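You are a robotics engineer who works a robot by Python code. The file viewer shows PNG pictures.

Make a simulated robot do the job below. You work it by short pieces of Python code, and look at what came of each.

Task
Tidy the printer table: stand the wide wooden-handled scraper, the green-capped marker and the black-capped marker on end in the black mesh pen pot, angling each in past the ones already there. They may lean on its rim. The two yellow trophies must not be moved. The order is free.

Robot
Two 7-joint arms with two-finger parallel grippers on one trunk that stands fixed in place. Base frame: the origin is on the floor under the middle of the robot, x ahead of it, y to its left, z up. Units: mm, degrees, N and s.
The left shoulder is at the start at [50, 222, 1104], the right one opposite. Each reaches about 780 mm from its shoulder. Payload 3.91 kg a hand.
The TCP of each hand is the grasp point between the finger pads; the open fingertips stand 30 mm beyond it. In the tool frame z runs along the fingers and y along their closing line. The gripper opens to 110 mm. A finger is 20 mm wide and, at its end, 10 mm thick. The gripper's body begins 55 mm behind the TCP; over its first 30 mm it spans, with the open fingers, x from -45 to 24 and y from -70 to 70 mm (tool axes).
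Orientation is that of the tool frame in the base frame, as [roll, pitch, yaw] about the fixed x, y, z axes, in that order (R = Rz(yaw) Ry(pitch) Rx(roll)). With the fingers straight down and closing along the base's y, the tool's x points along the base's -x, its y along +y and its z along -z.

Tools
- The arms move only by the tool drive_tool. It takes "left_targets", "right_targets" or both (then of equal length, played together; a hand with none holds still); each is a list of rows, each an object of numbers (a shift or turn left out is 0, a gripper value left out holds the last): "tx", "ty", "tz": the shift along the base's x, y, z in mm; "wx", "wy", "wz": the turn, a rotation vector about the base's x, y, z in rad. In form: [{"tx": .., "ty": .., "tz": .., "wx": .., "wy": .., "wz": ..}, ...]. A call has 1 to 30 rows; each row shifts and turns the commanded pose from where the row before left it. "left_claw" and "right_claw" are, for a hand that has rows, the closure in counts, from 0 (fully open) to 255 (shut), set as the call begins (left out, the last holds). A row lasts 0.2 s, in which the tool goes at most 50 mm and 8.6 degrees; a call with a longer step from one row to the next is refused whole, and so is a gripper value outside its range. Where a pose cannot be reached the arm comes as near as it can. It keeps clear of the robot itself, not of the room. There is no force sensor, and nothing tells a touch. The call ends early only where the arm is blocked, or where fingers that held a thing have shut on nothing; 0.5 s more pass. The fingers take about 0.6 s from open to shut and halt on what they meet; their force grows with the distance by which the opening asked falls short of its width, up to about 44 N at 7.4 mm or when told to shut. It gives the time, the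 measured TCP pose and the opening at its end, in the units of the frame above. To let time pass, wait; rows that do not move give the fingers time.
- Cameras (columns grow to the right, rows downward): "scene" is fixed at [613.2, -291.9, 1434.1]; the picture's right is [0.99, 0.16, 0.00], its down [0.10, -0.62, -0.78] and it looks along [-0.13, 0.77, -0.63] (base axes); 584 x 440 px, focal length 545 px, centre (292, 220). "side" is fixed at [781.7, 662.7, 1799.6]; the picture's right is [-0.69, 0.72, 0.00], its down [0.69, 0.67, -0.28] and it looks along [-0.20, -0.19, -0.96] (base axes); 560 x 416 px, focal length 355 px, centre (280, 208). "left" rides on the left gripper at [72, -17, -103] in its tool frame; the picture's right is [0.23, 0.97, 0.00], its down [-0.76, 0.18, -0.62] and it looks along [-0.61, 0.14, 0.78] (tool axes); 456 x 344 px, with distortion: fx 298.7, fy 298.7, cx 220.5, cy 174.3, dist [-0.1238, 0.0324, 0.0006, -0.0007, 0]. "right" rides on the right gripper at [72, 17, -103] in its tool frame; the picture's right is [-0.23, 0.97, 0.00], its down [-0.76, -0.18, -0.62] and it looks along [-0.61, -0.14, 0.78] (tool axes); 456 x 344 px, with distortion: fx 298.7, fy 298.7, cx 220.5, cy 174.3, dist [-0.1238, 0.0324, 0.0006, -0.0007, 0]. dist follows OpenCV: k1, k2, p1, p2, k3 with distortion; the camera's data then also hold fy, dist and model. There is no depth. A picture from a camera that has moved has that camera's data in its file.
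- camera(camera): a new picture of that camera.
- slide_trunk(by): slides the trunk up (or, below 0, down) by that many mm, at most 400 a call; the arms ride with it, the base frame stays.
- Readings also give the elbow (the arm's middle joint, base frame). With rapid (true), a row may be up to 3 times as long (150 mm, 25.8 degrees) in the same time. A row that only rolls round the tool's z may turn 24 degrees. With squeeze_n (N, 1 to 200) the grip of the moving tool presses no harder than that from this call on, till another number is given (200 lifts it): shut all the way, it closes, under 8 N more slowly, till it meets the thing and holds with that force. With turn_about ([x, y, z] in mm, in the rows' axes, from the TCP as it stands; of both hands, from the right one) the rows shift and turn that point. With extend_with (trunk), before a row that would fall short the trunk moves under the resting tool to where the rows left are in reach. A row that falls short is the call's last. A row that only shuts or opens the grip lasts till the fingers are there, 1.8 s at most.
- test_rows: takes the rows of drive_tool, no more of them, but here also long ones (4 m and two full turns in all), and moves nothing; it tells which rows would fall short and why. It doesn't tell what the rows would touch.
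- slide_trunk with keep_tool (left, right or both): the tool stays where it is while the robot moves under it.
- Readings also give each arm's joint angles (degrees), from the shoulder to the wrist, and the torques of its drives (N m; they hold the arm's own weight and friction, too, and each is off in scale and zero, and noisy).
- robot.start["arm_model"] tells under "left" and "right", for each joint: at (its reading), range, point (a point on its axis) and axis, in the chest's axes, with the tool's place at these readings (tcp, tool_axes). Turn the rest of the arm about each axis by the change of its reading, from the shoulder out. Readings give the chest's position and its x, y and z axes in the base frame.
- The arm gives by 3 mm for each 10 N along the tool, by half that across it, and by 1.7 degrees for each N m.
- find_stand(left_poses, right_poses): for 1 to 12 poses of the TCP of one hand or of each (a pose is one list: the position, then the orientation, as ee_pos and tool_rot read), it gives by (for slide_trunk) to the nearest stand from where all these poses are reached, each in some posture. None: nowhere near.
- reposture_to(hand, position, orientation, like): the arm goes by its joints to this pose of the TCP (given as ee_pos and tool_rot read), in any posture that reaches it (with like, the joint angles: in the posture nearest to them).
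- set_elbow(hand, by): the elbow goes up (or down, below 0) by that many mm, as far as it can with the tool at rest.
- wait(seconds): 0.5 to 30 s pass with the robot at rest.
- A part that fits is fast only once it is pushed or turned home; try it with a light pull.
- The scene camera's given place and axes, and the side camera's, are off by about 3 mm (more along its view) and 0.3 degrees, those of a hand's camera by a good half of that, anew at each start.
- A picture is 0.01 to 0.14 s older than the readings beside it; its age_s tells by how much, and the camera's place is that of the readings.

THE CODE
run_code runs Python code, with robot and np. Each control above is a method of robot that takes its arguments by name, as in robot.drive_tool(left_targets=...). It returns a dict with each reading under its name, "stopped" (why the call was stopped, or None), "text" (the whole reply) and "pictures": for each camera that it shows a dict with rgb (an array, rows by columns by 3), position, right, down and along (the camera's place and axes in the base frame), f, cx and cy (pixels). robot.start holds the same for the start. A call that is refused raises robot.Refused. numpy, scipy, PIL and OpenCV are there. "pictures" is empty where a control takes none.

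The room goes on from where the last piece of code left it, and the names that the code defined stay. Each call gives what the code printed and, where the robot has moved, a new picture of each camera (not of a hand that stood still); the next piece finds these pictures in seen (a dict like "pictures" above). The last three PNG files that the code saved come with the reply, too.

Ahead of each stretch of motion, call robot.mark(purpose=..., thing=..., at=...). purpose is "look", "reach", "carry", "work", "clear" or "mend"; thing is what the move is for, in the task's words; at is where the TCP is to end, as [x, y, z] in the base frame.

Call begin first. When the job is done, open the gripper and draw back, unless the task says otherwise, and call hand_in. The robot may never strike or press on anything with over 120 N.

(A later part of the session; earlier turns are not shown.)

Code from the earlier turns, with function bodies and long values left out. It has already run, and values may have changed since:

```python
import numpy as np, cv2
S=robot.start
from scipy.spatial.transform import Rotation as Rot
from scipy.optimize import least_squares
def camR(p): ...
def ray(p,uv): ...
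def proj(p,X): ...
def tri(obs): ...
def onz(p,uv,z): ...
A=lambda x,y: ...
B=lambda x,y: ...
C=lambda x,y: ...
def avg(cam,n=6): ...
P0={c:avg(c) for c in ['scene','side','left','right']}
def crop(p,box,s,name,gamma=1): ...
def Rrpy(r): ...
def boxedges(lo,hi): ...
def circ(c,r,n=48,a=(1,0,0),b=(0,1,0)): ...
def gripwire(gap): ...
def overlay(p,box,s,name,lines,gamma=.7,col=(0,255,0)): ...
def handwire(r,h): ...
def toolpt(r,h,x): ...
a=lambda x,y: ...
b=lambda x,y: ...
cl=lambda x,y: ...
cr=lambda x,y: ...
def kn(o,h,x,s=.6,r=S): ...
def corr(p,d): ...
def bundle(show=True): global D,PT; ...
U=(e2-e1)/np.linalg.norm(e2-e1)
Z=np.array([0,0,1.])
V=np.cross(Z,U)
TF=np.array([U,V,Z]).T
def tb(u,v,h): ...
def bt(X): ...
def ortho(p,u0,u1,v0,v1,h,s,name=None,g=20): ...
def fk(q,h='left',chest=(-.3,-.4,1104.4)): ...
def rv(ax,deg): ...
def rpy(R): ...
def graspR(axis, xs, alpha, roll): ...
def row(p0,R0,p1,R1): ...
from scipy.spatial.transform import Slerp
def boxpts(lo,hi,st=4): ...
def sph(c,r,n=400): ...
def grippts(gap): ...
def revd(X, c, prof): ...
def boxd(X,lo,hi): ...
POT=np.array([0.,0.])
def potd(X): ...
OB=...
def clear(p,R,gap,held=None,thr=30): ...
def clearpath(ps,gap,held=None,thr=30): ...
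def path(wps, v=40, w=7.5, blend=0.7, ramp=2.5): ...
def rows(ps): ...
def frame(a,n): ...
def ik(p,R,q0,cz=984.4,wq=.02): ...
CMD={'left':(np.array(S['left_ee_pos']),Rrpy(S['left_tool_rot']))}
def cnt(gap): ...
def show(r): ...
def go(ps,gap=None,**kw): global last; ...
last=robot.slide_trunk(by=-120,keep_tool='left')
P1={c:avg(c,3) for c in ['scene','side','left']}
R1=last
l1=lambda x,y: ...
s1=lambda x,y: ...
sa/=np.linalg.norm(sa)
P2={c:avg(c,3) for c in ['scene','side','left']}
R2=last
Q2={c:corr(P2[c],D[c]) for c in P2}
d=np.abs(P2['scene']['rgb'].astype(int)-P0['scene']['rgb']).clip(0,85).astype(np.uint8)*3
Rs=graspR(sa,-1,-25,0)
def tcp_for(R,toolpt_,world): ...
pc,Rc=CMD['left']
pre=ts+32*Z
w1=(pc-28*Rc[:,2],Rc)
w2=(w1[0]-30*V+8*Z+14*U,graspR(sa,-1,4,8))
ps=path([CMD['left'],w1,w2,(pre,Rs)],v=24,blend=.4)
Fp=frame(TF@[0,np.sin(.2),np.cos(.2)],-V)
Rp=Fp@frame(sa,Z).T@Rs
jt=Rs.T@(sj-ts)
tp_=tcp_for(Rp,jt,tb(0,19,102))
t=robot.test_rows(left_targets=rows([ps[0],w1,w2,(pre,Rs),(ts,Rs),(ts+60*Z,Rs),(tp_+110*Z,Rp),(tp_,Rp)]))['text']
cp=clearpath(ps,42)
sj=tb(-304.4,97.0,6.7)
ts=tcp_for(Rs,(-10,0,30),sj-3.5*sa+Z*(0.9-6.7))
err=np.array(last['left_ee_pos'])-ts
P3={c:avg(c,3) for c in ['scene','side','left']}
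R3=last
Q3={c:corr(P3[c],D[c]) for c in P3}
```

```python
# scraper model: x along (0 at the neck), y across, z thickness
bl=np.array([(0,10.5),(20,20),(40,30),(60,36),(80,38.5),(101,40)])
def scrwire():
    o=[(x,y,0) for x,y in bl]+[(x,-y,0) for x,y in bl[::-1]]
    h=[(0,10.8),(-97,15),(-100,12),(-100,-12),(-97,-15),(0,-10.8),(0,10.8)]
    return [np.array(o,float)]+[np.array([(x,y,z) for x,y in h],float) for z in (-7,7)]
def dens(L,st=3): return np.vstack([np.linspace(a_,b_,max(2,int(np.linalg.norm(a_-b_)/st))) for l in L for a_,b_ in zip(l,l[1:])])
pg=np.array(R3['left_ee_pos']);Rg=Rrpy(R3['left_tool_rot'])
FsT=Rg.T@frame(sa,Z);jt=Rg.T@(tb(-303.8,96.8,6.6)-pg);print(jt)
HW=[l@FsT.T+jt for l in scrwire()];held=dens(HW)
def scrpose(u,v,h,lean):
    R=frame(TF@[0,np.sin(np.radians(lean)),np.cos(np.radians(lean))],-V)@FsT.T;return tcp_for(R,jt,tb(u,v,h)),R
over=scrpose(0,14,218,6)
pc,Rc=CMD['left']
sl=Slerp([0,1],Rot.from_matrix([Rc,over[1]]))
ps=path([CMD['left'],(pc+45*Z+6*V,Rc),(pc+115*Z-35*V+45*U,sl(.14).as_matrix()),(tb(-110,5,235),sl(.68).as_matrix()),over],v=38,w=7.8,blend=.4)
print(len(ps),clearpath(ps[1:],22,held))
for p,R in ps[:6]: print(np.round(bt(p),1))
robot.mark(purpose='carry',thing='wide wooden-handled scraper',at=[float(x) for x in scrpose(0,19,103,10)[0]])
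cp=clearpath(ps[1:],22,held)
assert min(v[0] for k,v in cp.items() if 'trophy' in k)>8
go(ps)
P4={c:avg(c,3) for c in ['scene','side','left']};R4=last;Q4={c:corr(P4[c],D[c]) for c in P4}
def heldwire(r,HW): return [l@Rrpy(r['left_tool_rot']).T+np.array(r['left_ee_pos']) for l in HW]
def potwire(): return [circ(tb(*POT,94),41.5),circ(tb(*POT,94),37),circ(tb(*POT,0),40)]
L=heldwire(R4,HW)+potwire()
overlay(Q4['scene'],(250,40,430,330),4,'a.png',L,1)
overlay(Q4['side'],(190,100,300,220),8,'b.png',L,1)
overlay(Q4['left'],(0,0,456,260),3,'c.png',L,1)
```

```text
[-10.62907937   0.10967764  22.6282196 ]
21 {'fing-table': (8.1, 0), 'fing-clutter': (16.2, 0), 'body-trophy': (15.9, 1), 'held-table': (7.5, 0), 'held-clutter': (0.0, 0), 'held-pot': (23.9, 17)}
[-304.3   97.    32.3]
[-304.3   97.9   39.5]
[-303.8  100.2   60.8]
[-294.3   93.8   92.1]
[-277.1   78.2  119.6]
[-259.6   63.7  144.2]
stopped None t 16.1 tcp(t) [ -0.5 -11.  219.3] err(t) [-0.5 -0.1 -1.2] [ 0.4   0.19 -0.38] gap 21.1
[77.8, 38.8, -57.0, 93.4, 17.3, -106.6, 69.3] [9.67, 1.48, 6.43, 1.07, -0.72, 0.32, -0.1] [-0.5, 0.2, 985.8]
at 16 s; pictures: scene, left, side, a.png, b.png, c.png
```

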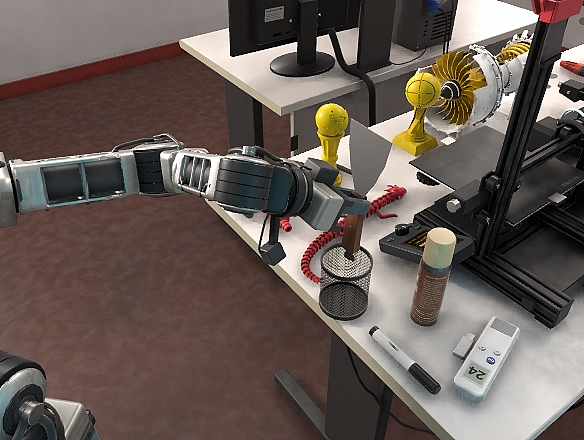

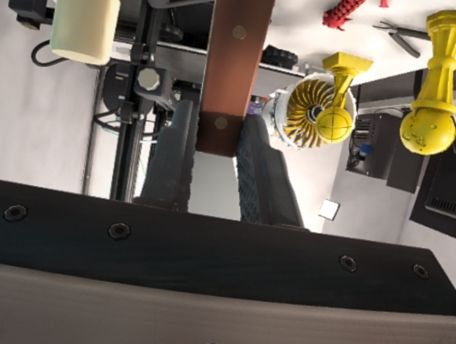

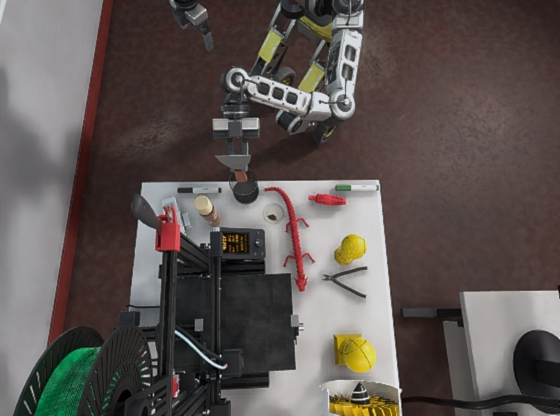

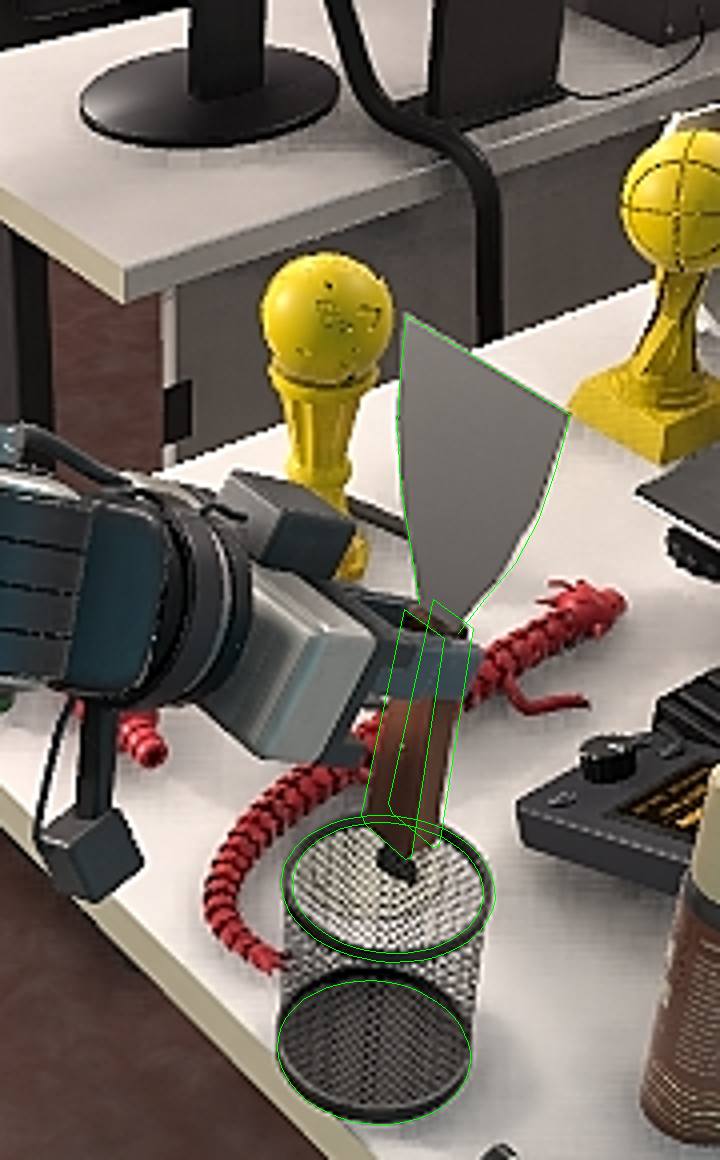

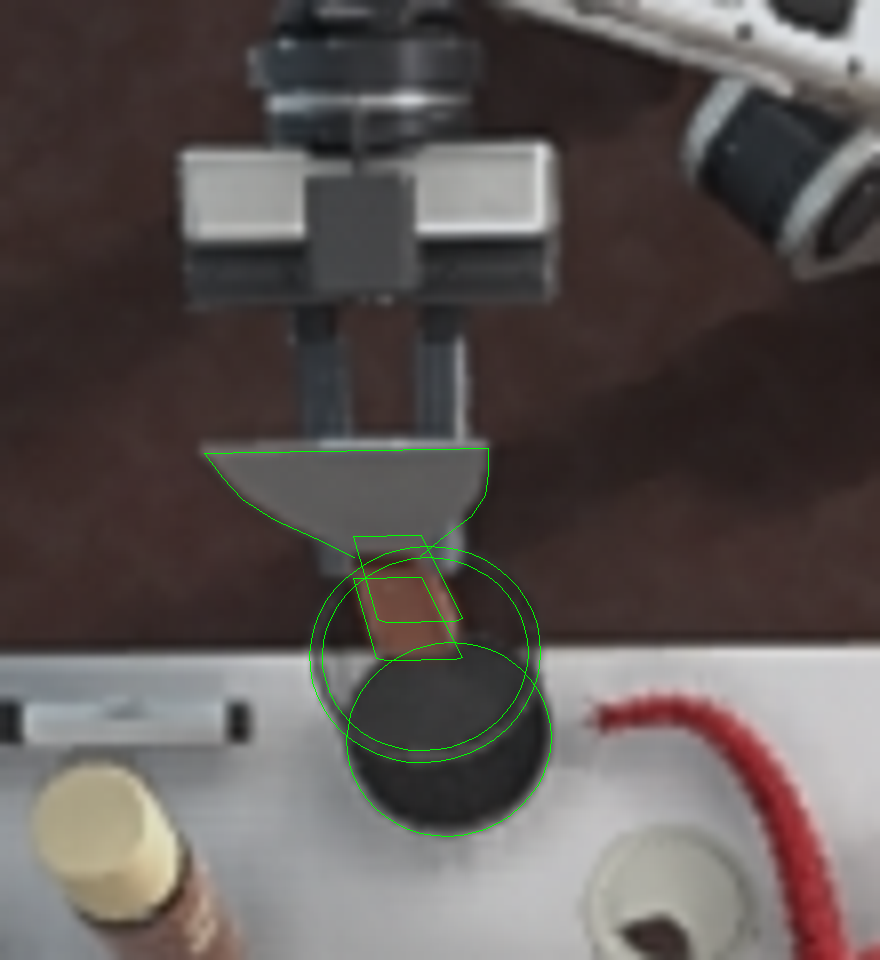

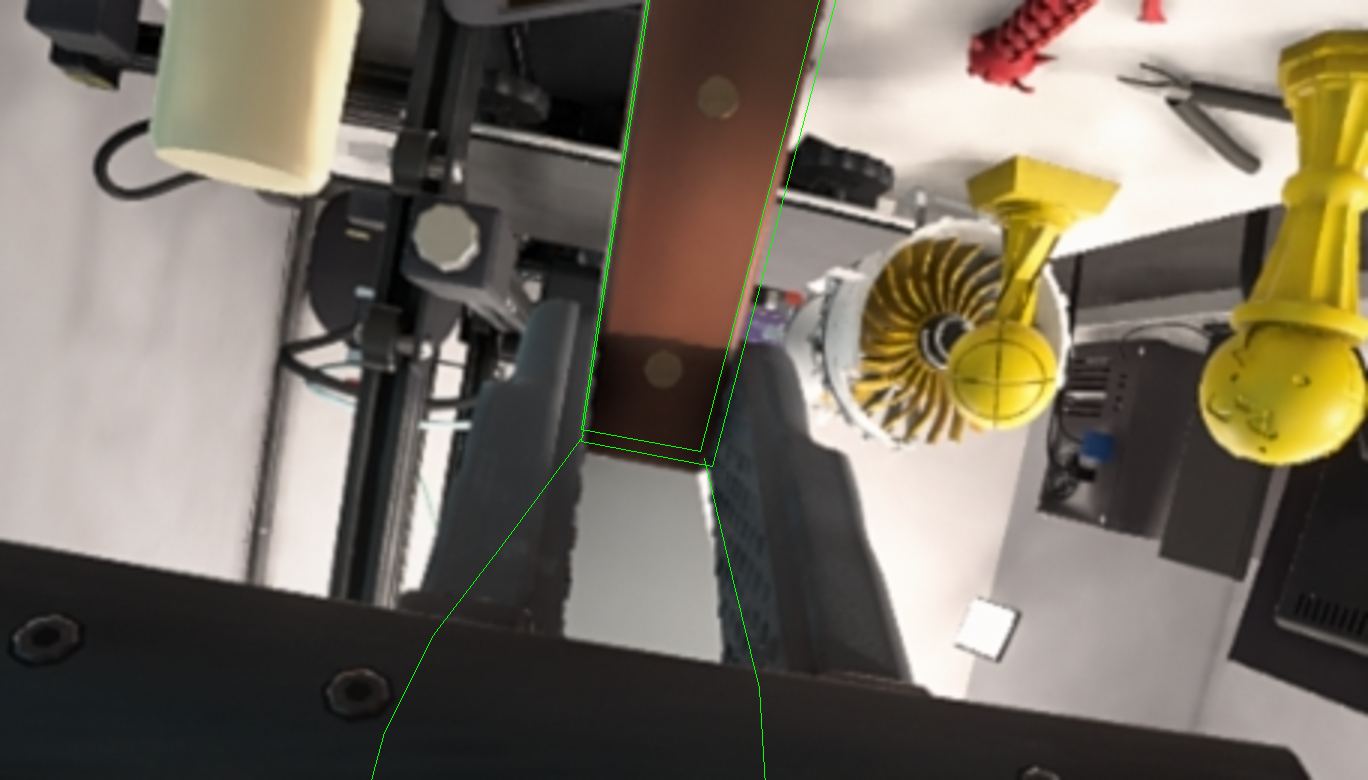

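```python
fin=scrpose(0,21,104.5,10.5)
ps=path([CMD['left'],scrpose(0,17,135,8),fin],v=26,ramp=3,blend=.5)
print(clearpath(ps,22,held),clear(*fin,30))
go(ps)
P5={c:avg(c,3) for c in ['scene','side','left']};R5=last;Q5={c:corr(P5[c],D[c]) for c in P5}
L=heldwire(R5,HW)+potwire()
overlay(Q5['scene'],(280,150,420,330),6,'a.png',L,1)
overlay(Q5['side'],(190,110,300,220),8,'b.png',L,1)
overlay(Q5['left'],(0,0,456,260),3,'c.png',L,1)
```

```text
{'held-pot': (8.4, 8), 'fing-pot': (5.1, 8), 'held-table': (4.9, 8)} {'fing-pot': 2.6}
stopped None t 18.1 tcp(t) [ -0.5  -2.9 108.8] err(t) [-0.6  0.7 -0.1] [ 0.31  0.26 -0.29] gap 21.1
[67.5, 40.9, -60.5, 92.2, 17.3, -98.3, 77.7] [9.85, 1.19, 6.21, 1.33, -0.66, 0.11, 0.0] [0.2, -0.9, 983.6]
at 18 s; pictures: scene, left, side, a.png, b.png, c.png
```

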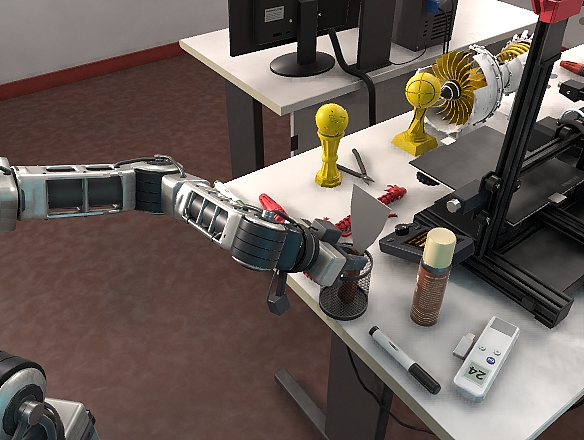

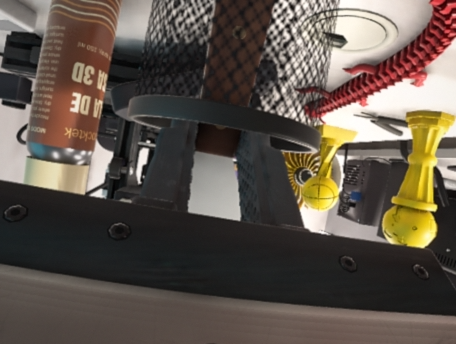

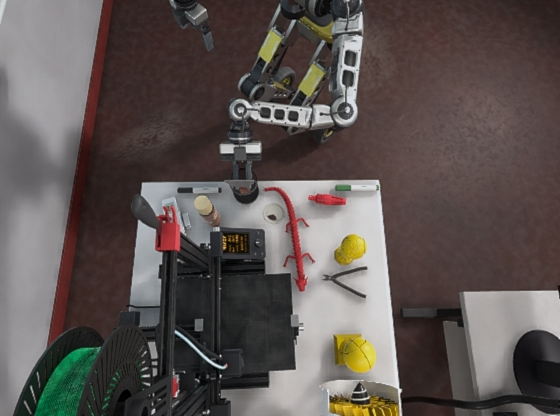

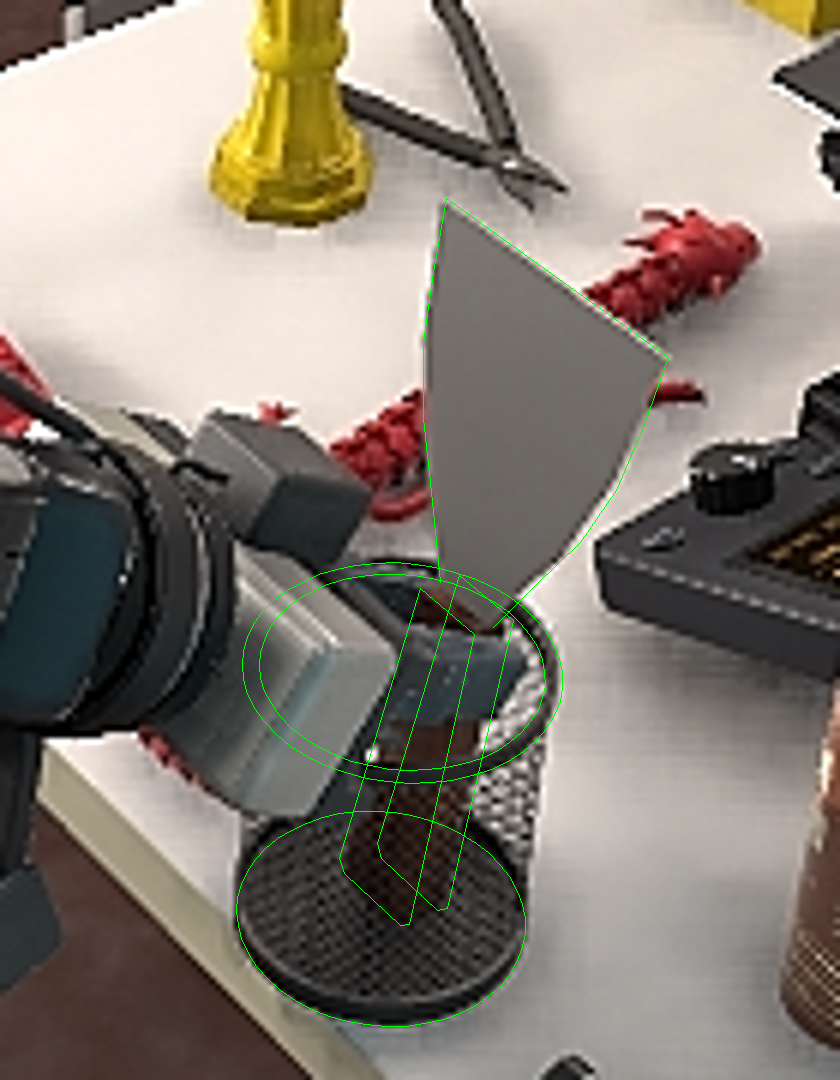

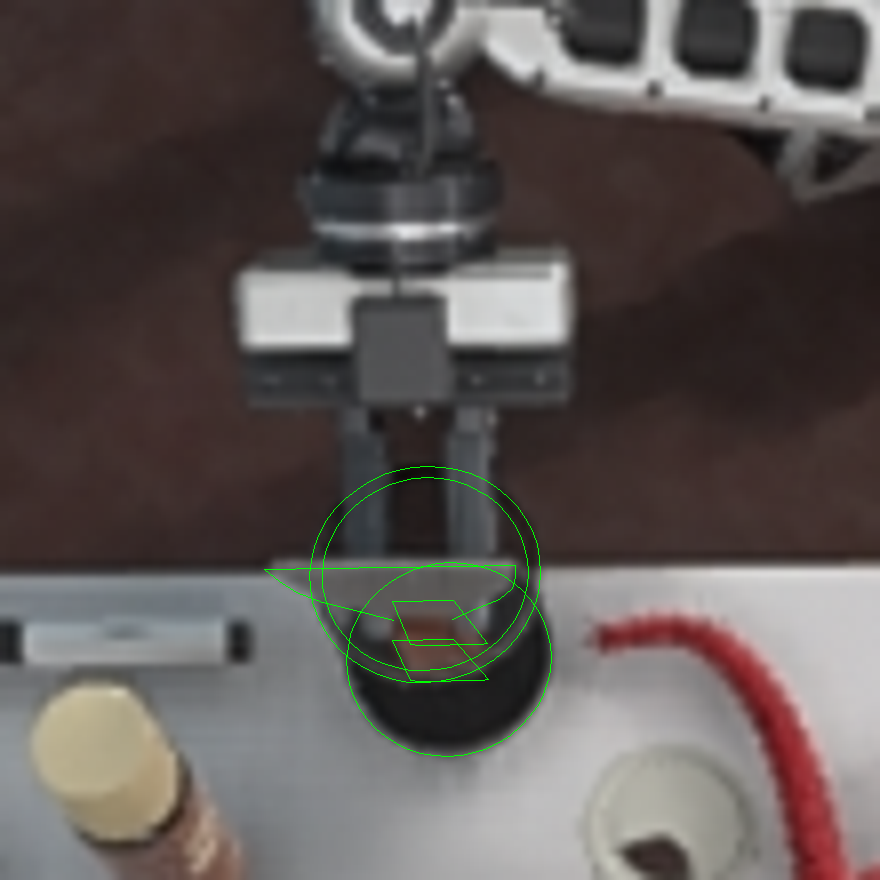

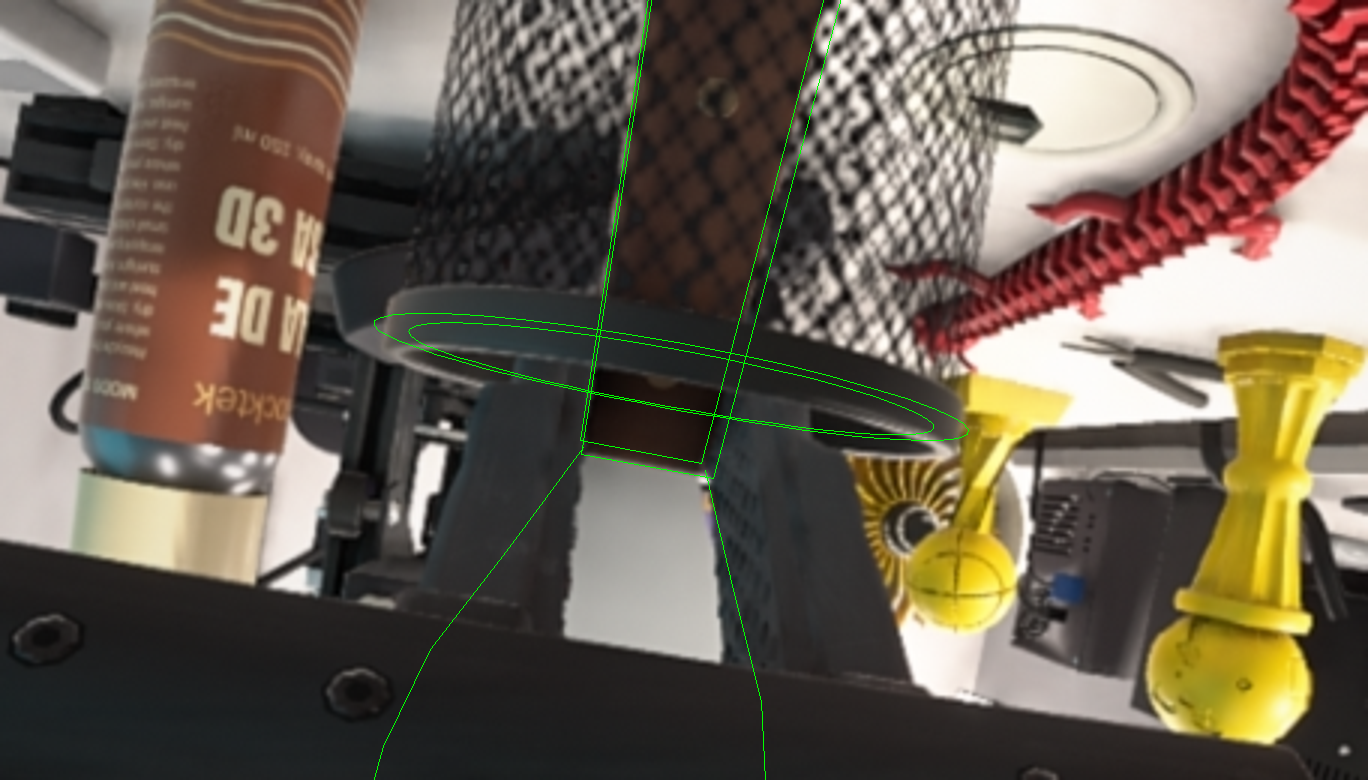

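```python
def potd(X):
    r=np.hypot(X[:,0]-POT[0],X[:,1]-POT[1]);return np.hypot(r-39,np.maximum(X[:,2]-96,0))-2
OB['pot']=potd
robot.mark(purpose='clear',thing='wide wooden-handled scraper',at=[float(x) for x in fin[0]-50*fin[1][:,2]])
go([CMD['left'],CMD['left']],29)
P6={c:avg(c,3) for c in ['scene','side','left']};R6=last;Q6={c:corr(P6[c],D[c]) for c in P6}
L=heldwire(R5,HW)+potwire()
overlay(Q6['scene'],(280,150,420,330),6,'a.png',L,1)
overlay(Q6['side'],(190,110,300,220),8,'b.png',L,1)
```

```text
stopped None t 18.7 tcp(t) [ -0.5  -3.  108.8] err(t) [-0.5  0.6 -0.1] [ 0.31  0.26 -0.29] gap 29.4
[67.5, 40.9, -60.5, 92.2, 17.3, -98.3, 77.7] [9.27, 1.52, 6.46, 1.18, -0.62, 0.1, -0.05] [0.2, -0.9, 983.6]
at 19 s; pictures: scene, left, side, a.png, b.png
```

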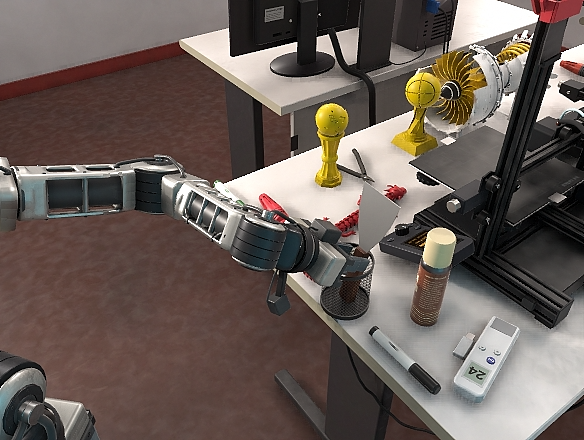

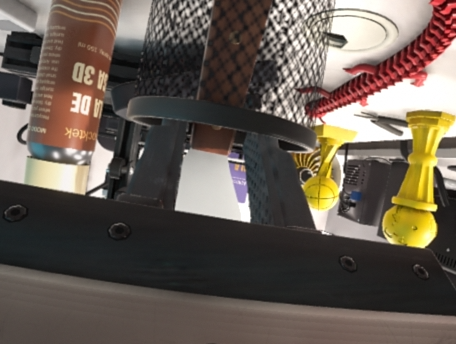

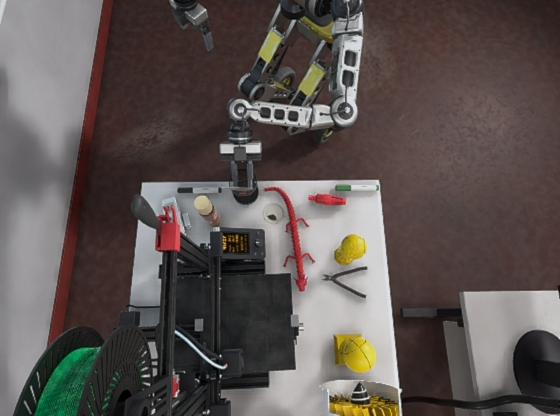

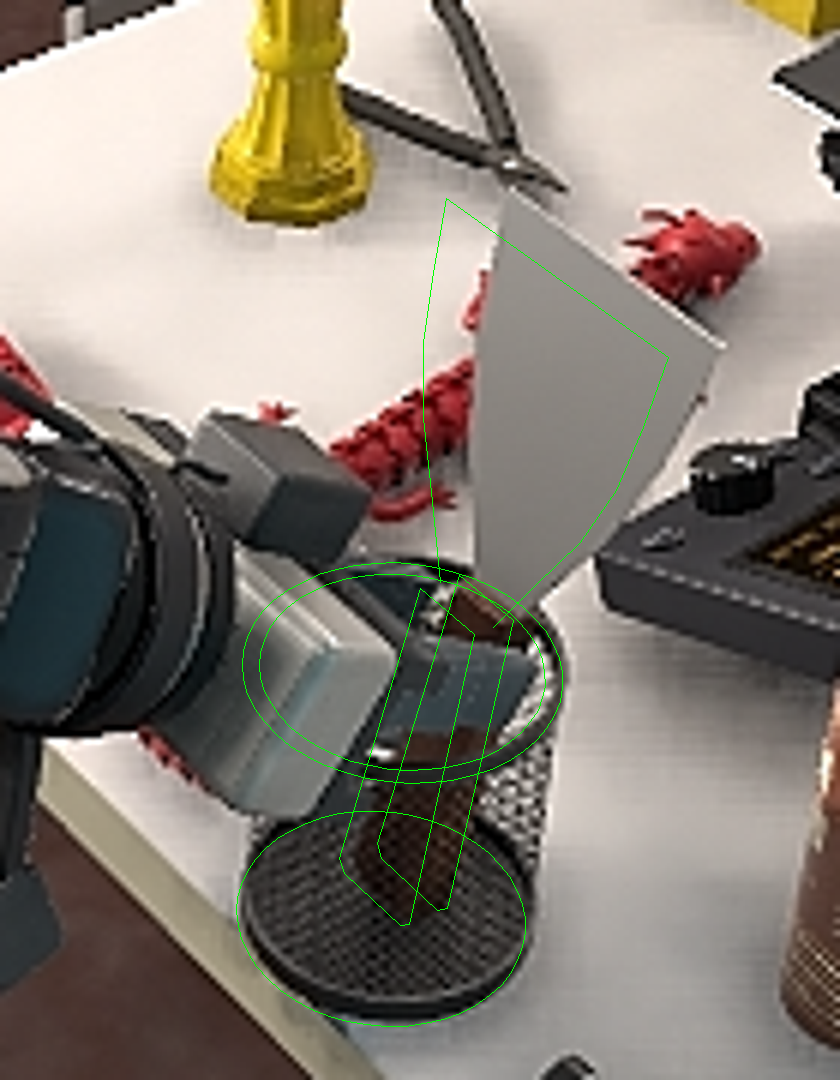

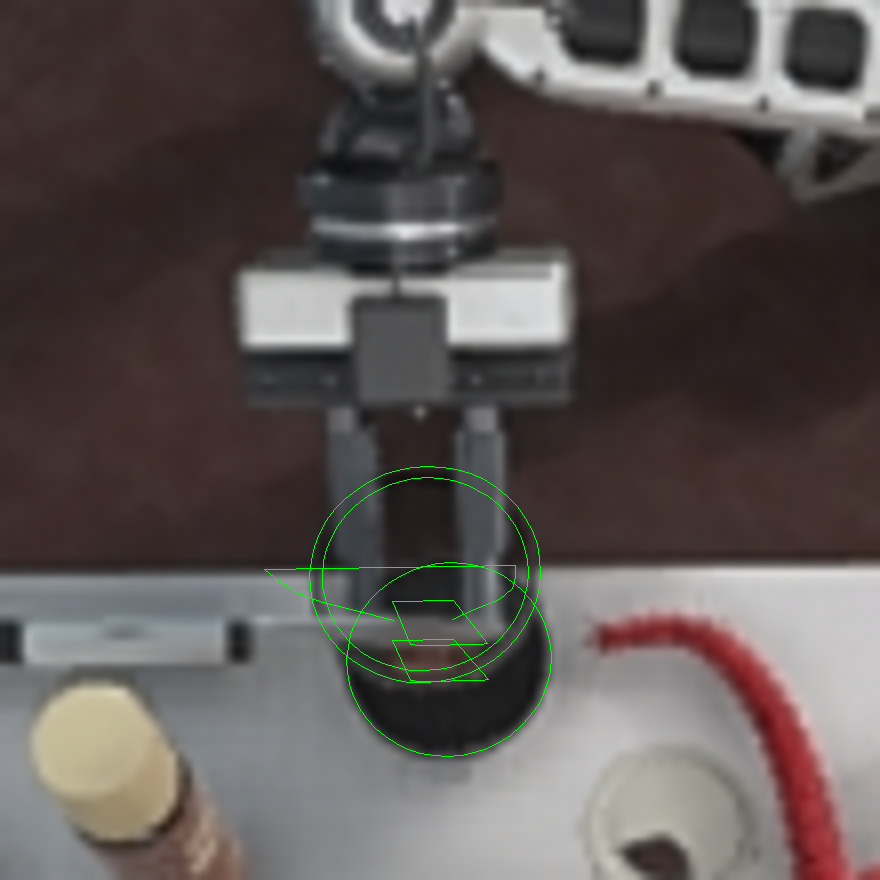

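```python
from scipy.spatial import cKDTree
POT[:]=[1.2,.8]
def scrworld(u,v,h,lean,side=0,tw=0):
    a_=TF@np.array([np.sin(np.radians(side)),np.sin(np.radians(lean)),np.cos(np.radians(lean))]);F=frame(a_,rv(Z,tw)@-V)
    return [l@F.T+tb(u,v,h) for l in scrwire()]
SW=scrworld(2,30,103,15.5,.5);T_=cKDTree(bt(dens(SW,1.5)));OB['scr']=lambda X:T_.query(X)[0]
overlay(Q6['scene'],(280,150,420,330),6,'a.png',SW+potwire(),1)
Rk=graspR(U,1,6.5,8);tk=tb(106,-6,8.5)-Rk[:,2]*26.3
print(clear(tk,Rk,30),np.linalg.norm(tk-190*Rk[:,2]-np.r_[50,221.5,983]))
pc,Rc=CMD['left'];sl=Slerp([0,1],Rot.from_matrix([Rc,Rk]))
prek=tk-38*Rk[:,2]+10*U
w1=(pc-40*Rc[:,2]+14*Z,Rc)
ps=path([CMD['left'],w1,(tb(85,-50,138),sl(.68).as_matrix()),(prek+22*Z-8*V+4*U,sl(.96).as_matrix()),(prek,Rk)],v=30,w=7.8,blend=.45)
cp=clearpath(ps[1:],30);print(len(ps),cp,clearpath(ps[4:],30))
print(robot.test_rows(left_targets=rows(ps+[(tk,Rk)]))['text'])
if min(v[0] for v in clearpath(ps[4:],30).values())>9:
    robot.mark(purpose='reach',thing='black-capped marker',at=[float(x) for x in tk])
    go(ps)
    P7={c:avg(c,3) for c in ['scene','side','left']};R7=last;Q7={c:corr(P7[c],D[c]) for c in P7}
    overlay(Q7['left'],(60,0,400,240),4,'b.png',handwire(R7,'left')[:12]+handwire(R7,'left')[24:36],1)
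    overlay(Q7['scene'],(290,170,470,410),5,'c.png',handwire(R7,'left')[:12]+handwire(R7,'left')[24:36],1)
```

```text
{'fing-table': 0.3, 'body-can': 23.9, 'body-pot': 29.7, 'box-pot': 8.9} 580.4116656549102
19 {'fing-pot': (5.6, 0), 'fing-scr': (2.4, 0), 'body-can': (29.0, 17)} {'fing-pot': (10.9, 3), 'body-can': (29.0, 14)}
every row is in reach
stopped None t 22.9 tcp(t) [108.8 -15.2  71. ] err(t) [ 0.1 -0.3 -0.8] [ 0.15  0.13 -0.14] gap 29.4
[81.5, 7.1, -24.9, 24.5, 24.6, -93.5, 138.2] [12.01, 0.31, 1.12, 3.77, 0.0, 0.09, -0.03] [0.2, -0.9, 983.6]
at 23 s; pictures: scene, left, side, a.png, b.png, c.png
```

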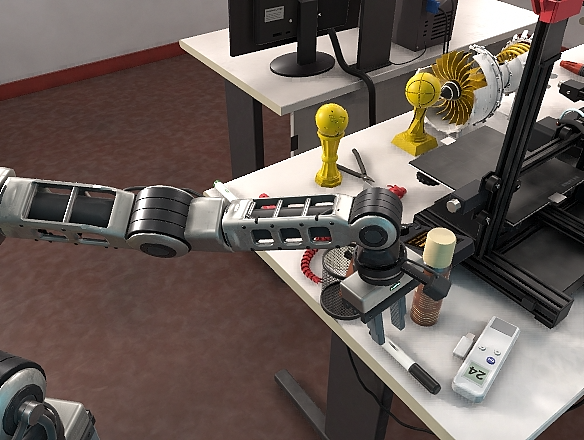

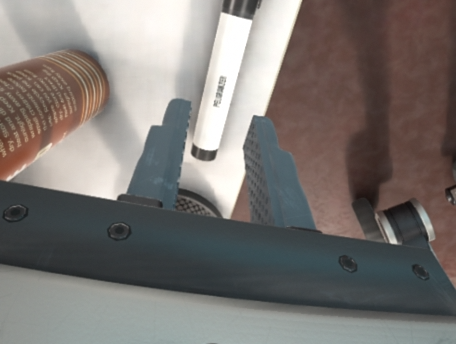

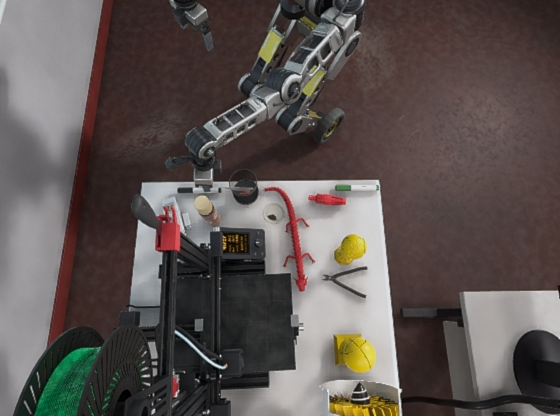

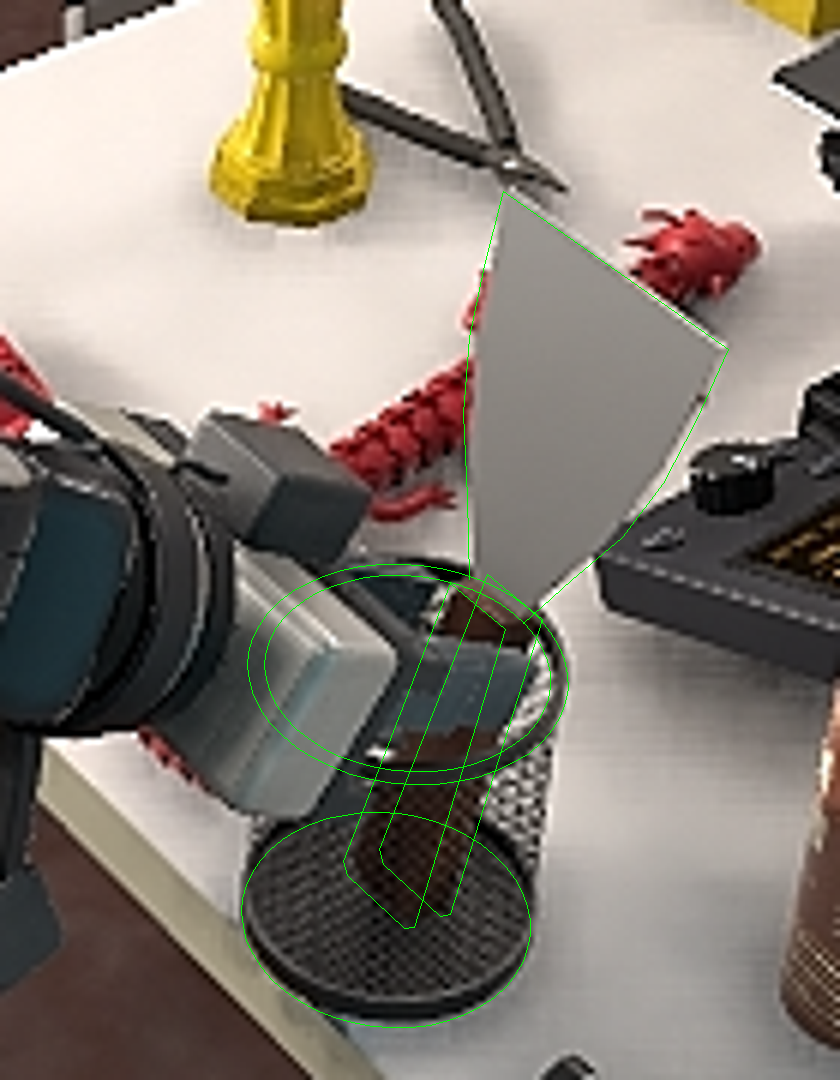

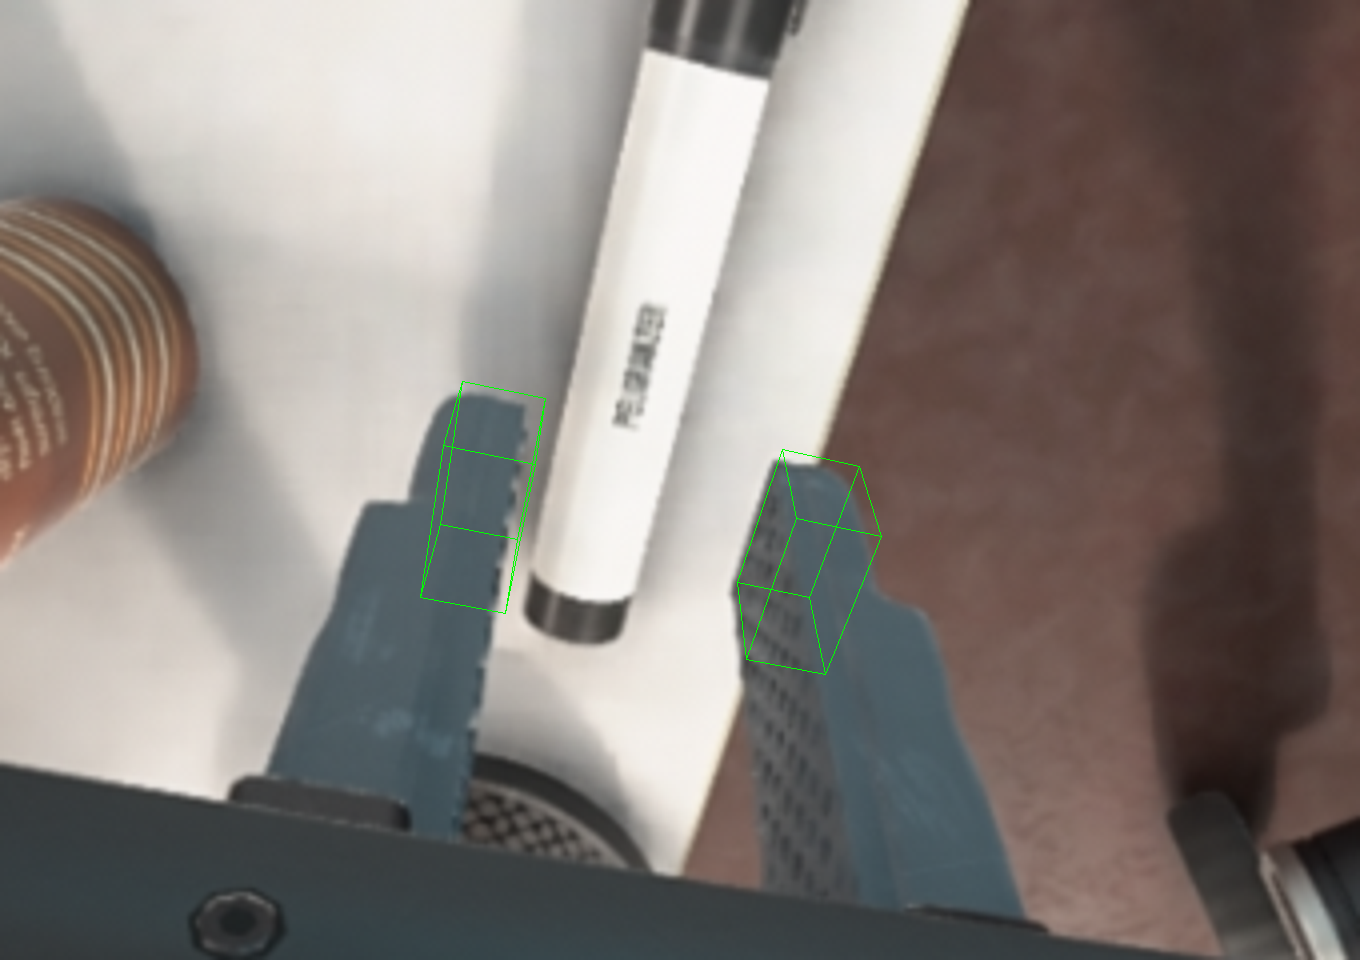

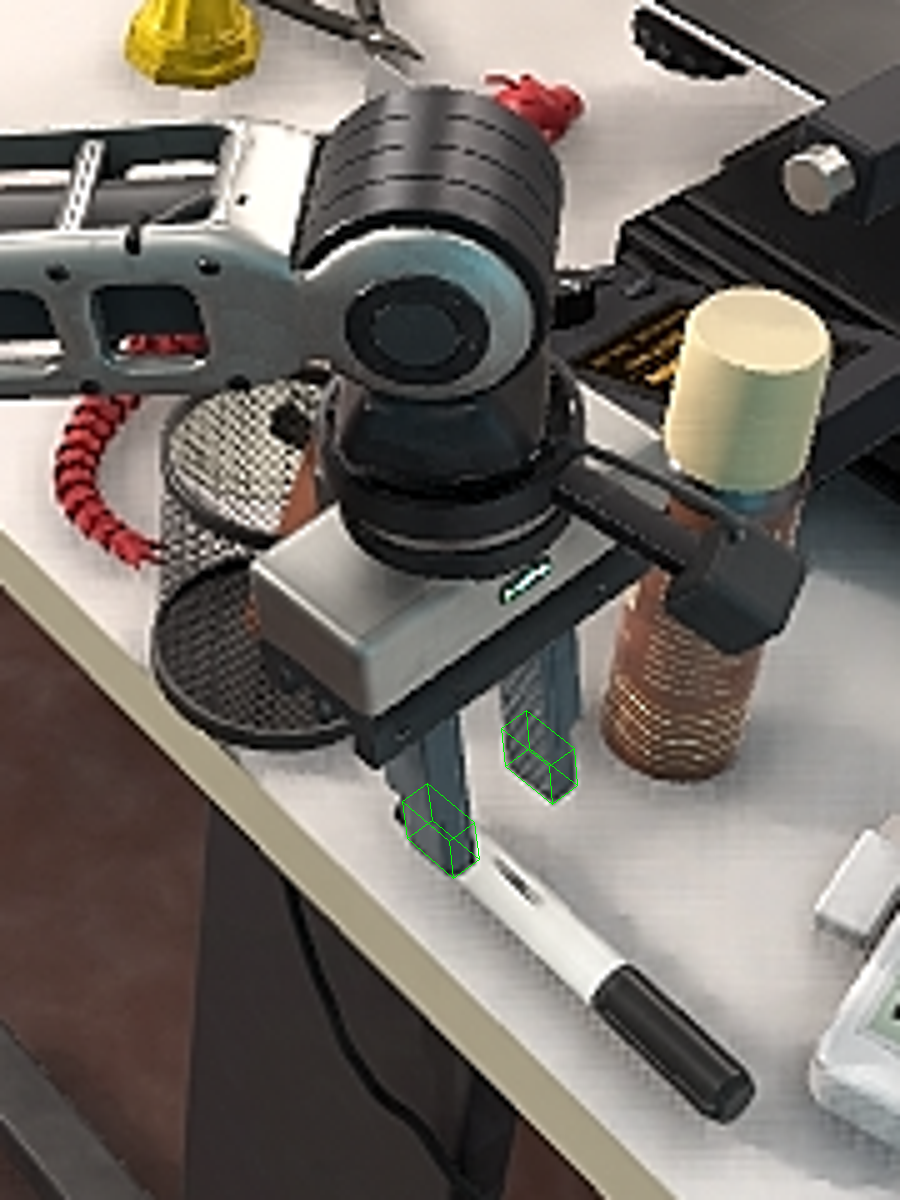

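```python
# mean mount of the hand camera from all readings, then trimmed on the fingertips
Ms=[];ts_=[]
for r,p in [(S,P0['left']),(R1,P1['left']),(R2,P2['left']),(R3,P3['left']),(R4,P4['left']),(R5,P5['left']),(R7,P7['left'])]:
    R=Rrpy(r['left_tool_rot']);Ms.append(R.T@camR(p));ts_.append(R.T@(np.array(p['position'])-r['left_ee_pos']))
print(np.round(ts_,1));MR=Rot.from_matrix(Ms).mean().as_matrix();Mt=np.mean(ts_,0);print(Mt,np.round(MR.T,3))
def mount(p,pose,d=None):
    q=dict(p);q['position']=pose[0]+pose[1]@Mt;q['right'],q['down'],q['along']=(pose[1]@MR).T
    return corr(q,DM if d is None else d)
I0=(np.zeros(3),np.eye(3))
FO=[((10,-55,30),(322/3,256/3)),((-10,-55,30),(320/3,368/3)),((10,55,30),(982/3,396/3)),((-10,55,30),(939/3,484/3)),
    ((10,-15,30),(60+528/4,405/4)),((10,15,30),(60+775/4,460/4)),((-10,15,30),(60+731/4,592/4))]
o=least_squares(lambda d:np.r_[d/[1.7,1.7,2.5,.17,.17,.17],np.ravel([proj(mount(P7['left'],I0,d),x)[0]-uv for x,uv in FO])],np.zeros(6));DM=o.x;print(np.round(DM,2),np.round(o.fun[6:],1))
H7=mount(P7['left'],(CMD['left'][0]-.6*Z,CMD['left'][1]))
l7=lambda x,y:np.array([60+x/4,y/4]);s7=lambda x,y:np.array([290+x/5,170+y/5])
for H in (H7,Q7['left']):
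    X,e=tri([(H,l7(641,366)),(Q7['scene'],s7(517,884))]);print('label',np.round(bt(X),1),e)
    for a_,b_ in [((644,49),(770,80)),((531,573),(636,596))]:
        x1,x2=bt(onz(H,l7(*a_),758.5)),bt(onz(H,l7(*b_),758.5));print(np.round((x1+x2)/2,1),np.linalg.norm(x1-x2).round(1))
    print('edge',[np.round(bt(onz(H,l7(*a_),750)),1) for a_ in [(965,0),(680,870)]])
ortho(H7,20,190,-50,60,8.5,7,'a.png',g=10)
```

```text
[[  72.7  -15.7 -101.6]
 [  72.5  -17.8 -104.4]
 [  73.   -18.2 -103. ]
 [  73.5  -17.4 -103.1]
 [  73.   -16.1 -104.6]
 [  73.6  -16.3 -101.9]
 [  71.6  -16.9 -103.4]]
[  72.85448473  -16.89473821 -103.15167564] [[ 0.227  0.974 -0.001]
 [-0.762  0.177 -0.623]
 [-0.607  0.142  0.782]]
[ 0.66 -0.51  2.69 -0.    0.01  0.06] [ 0.2 -0.3  0.4 -0.4  0.6 -0.5 -0.7  0.8  0.4  0.6 -0.4 -0.3 -0.4  0.1]
label [121.8  -6.2  14.3] [[-0.0, -0.4], [-0.1, -0.1]]
[161.5  -5.3   8.5] 17.0
[83.1 -5.   8.5] 17.3
edge [array([177.5, -36.2,   0. ]), array([ 24.9, -34.8,   0. ])]
label [120.3  -4.9  12.2] [[-0.1, -1.2], [-0.4, -0.3]]
[160.7  -4.3   8.5] 17.2
[81.4 -3.9  8.5] 17.4
edge [array([176.7, -35.5,   0. ]), array([ 22.8, -33.8,   0. ])]
at 23 s; pictures: a.png
```

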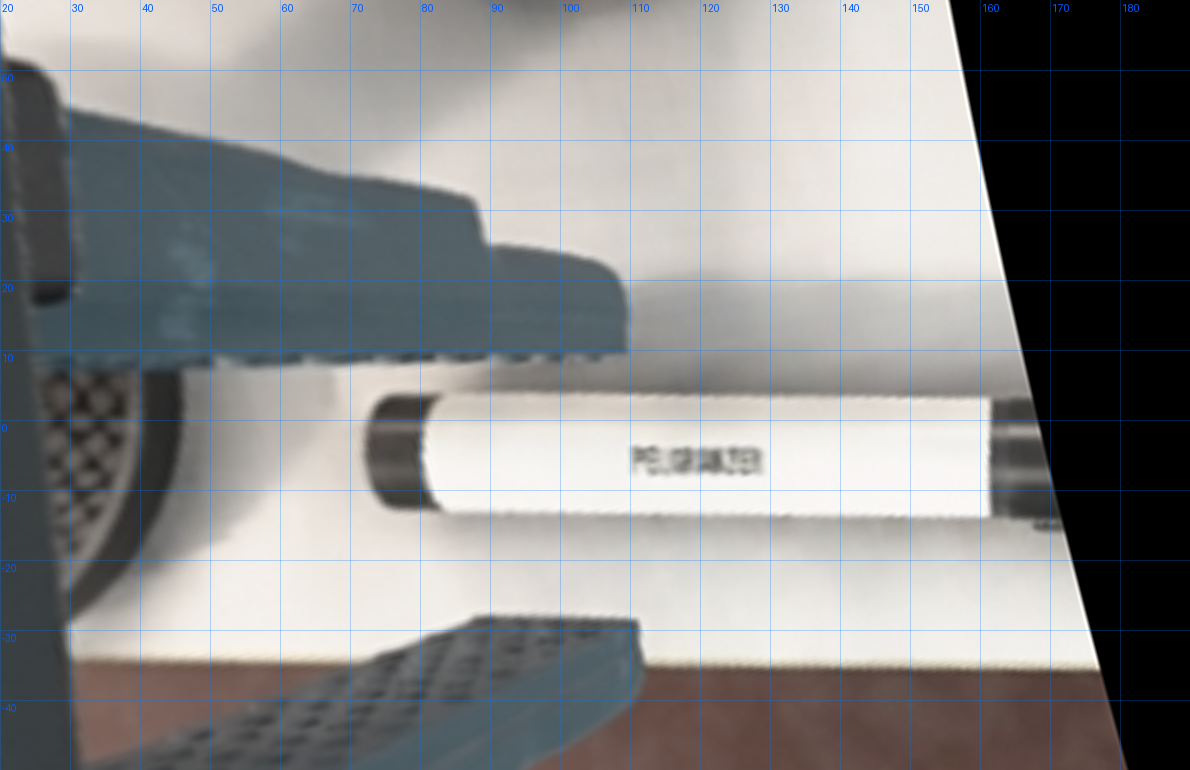

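```python
tk=tb(106,-5.1,8.2)-Rk[:,2]*26.1
ps=path([CMD['left'],(tk-16*Rk[:,2]+1.5*V+2*U,Rk),(tk,Rk)],v=14,ramp=2,blend=.4)
print(clearpath(ps,29))
go(ps)
err=np.array(last['left_ee_pos'])-tk
H=mount(avg('left',2),CMD['left']);ortho(H,20,190,-50,60,8.5,6,'a.png',g=10)
# is the white barrel still between the fingers?
px=[H['rgb'][int(v_),int(u_)].mean() for u_,v_ in proj(H,[tb(78,-5,12),tb(95,-5,15)])];print(px)
if np.linalg.norm(err)<2.5 and px[0]<140 and px[1]>150:
    go([CMD['left'],CMD['left']],0)
P8={c:avg(c,3) for c in ['scene','side','left']};R8=last
ortho(mount(P8['left'],CMD['left']),20,190,-50,60,8.5,6,'b.png',g=10)
crop(P8['scene'],(290,230,470,410),6,'c.png')
```

```text
{'body-can': (22.9, 5), 'fing-table': (-0.2, 5), 'box-pot': (8.7, 5), 'body-pot': (29.6, 5)}
stopped None t 24.3 tcp(t) [102.5  -7.7  33. ] err(t) [-0.6  1.  -0.9] [ 0.25  0.23 -0.13] gap 29.3
[78.2, 7.8, -24.6, 23.6, 24.2, -89.5, 137.2] [11.16, -0.93, 0.99, 3.83, 0.24, 0.15, 0.02] [0.1, -0.8, 983.7]
[np.float64(83.33333333333333), np.float64(245.33333333333334)]
stopped None t 25.0 tcp(t) [103.1  -9.7  33.6] err(t) [ 0.1 -0.9 -0.3] [ 0.25  0.13 -0.23] gap 15.1
[77.9, 7.8, -24.6, 24.2, 24.3, -89.7, 137.3] [11.26, 0.6, 0.65, 3.09, -0.12, -0.03, -0.05] [0.1, -1.0, 983.6]
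at 25 s; pictures: scene, left, side, a.png, b.png, c.png
```

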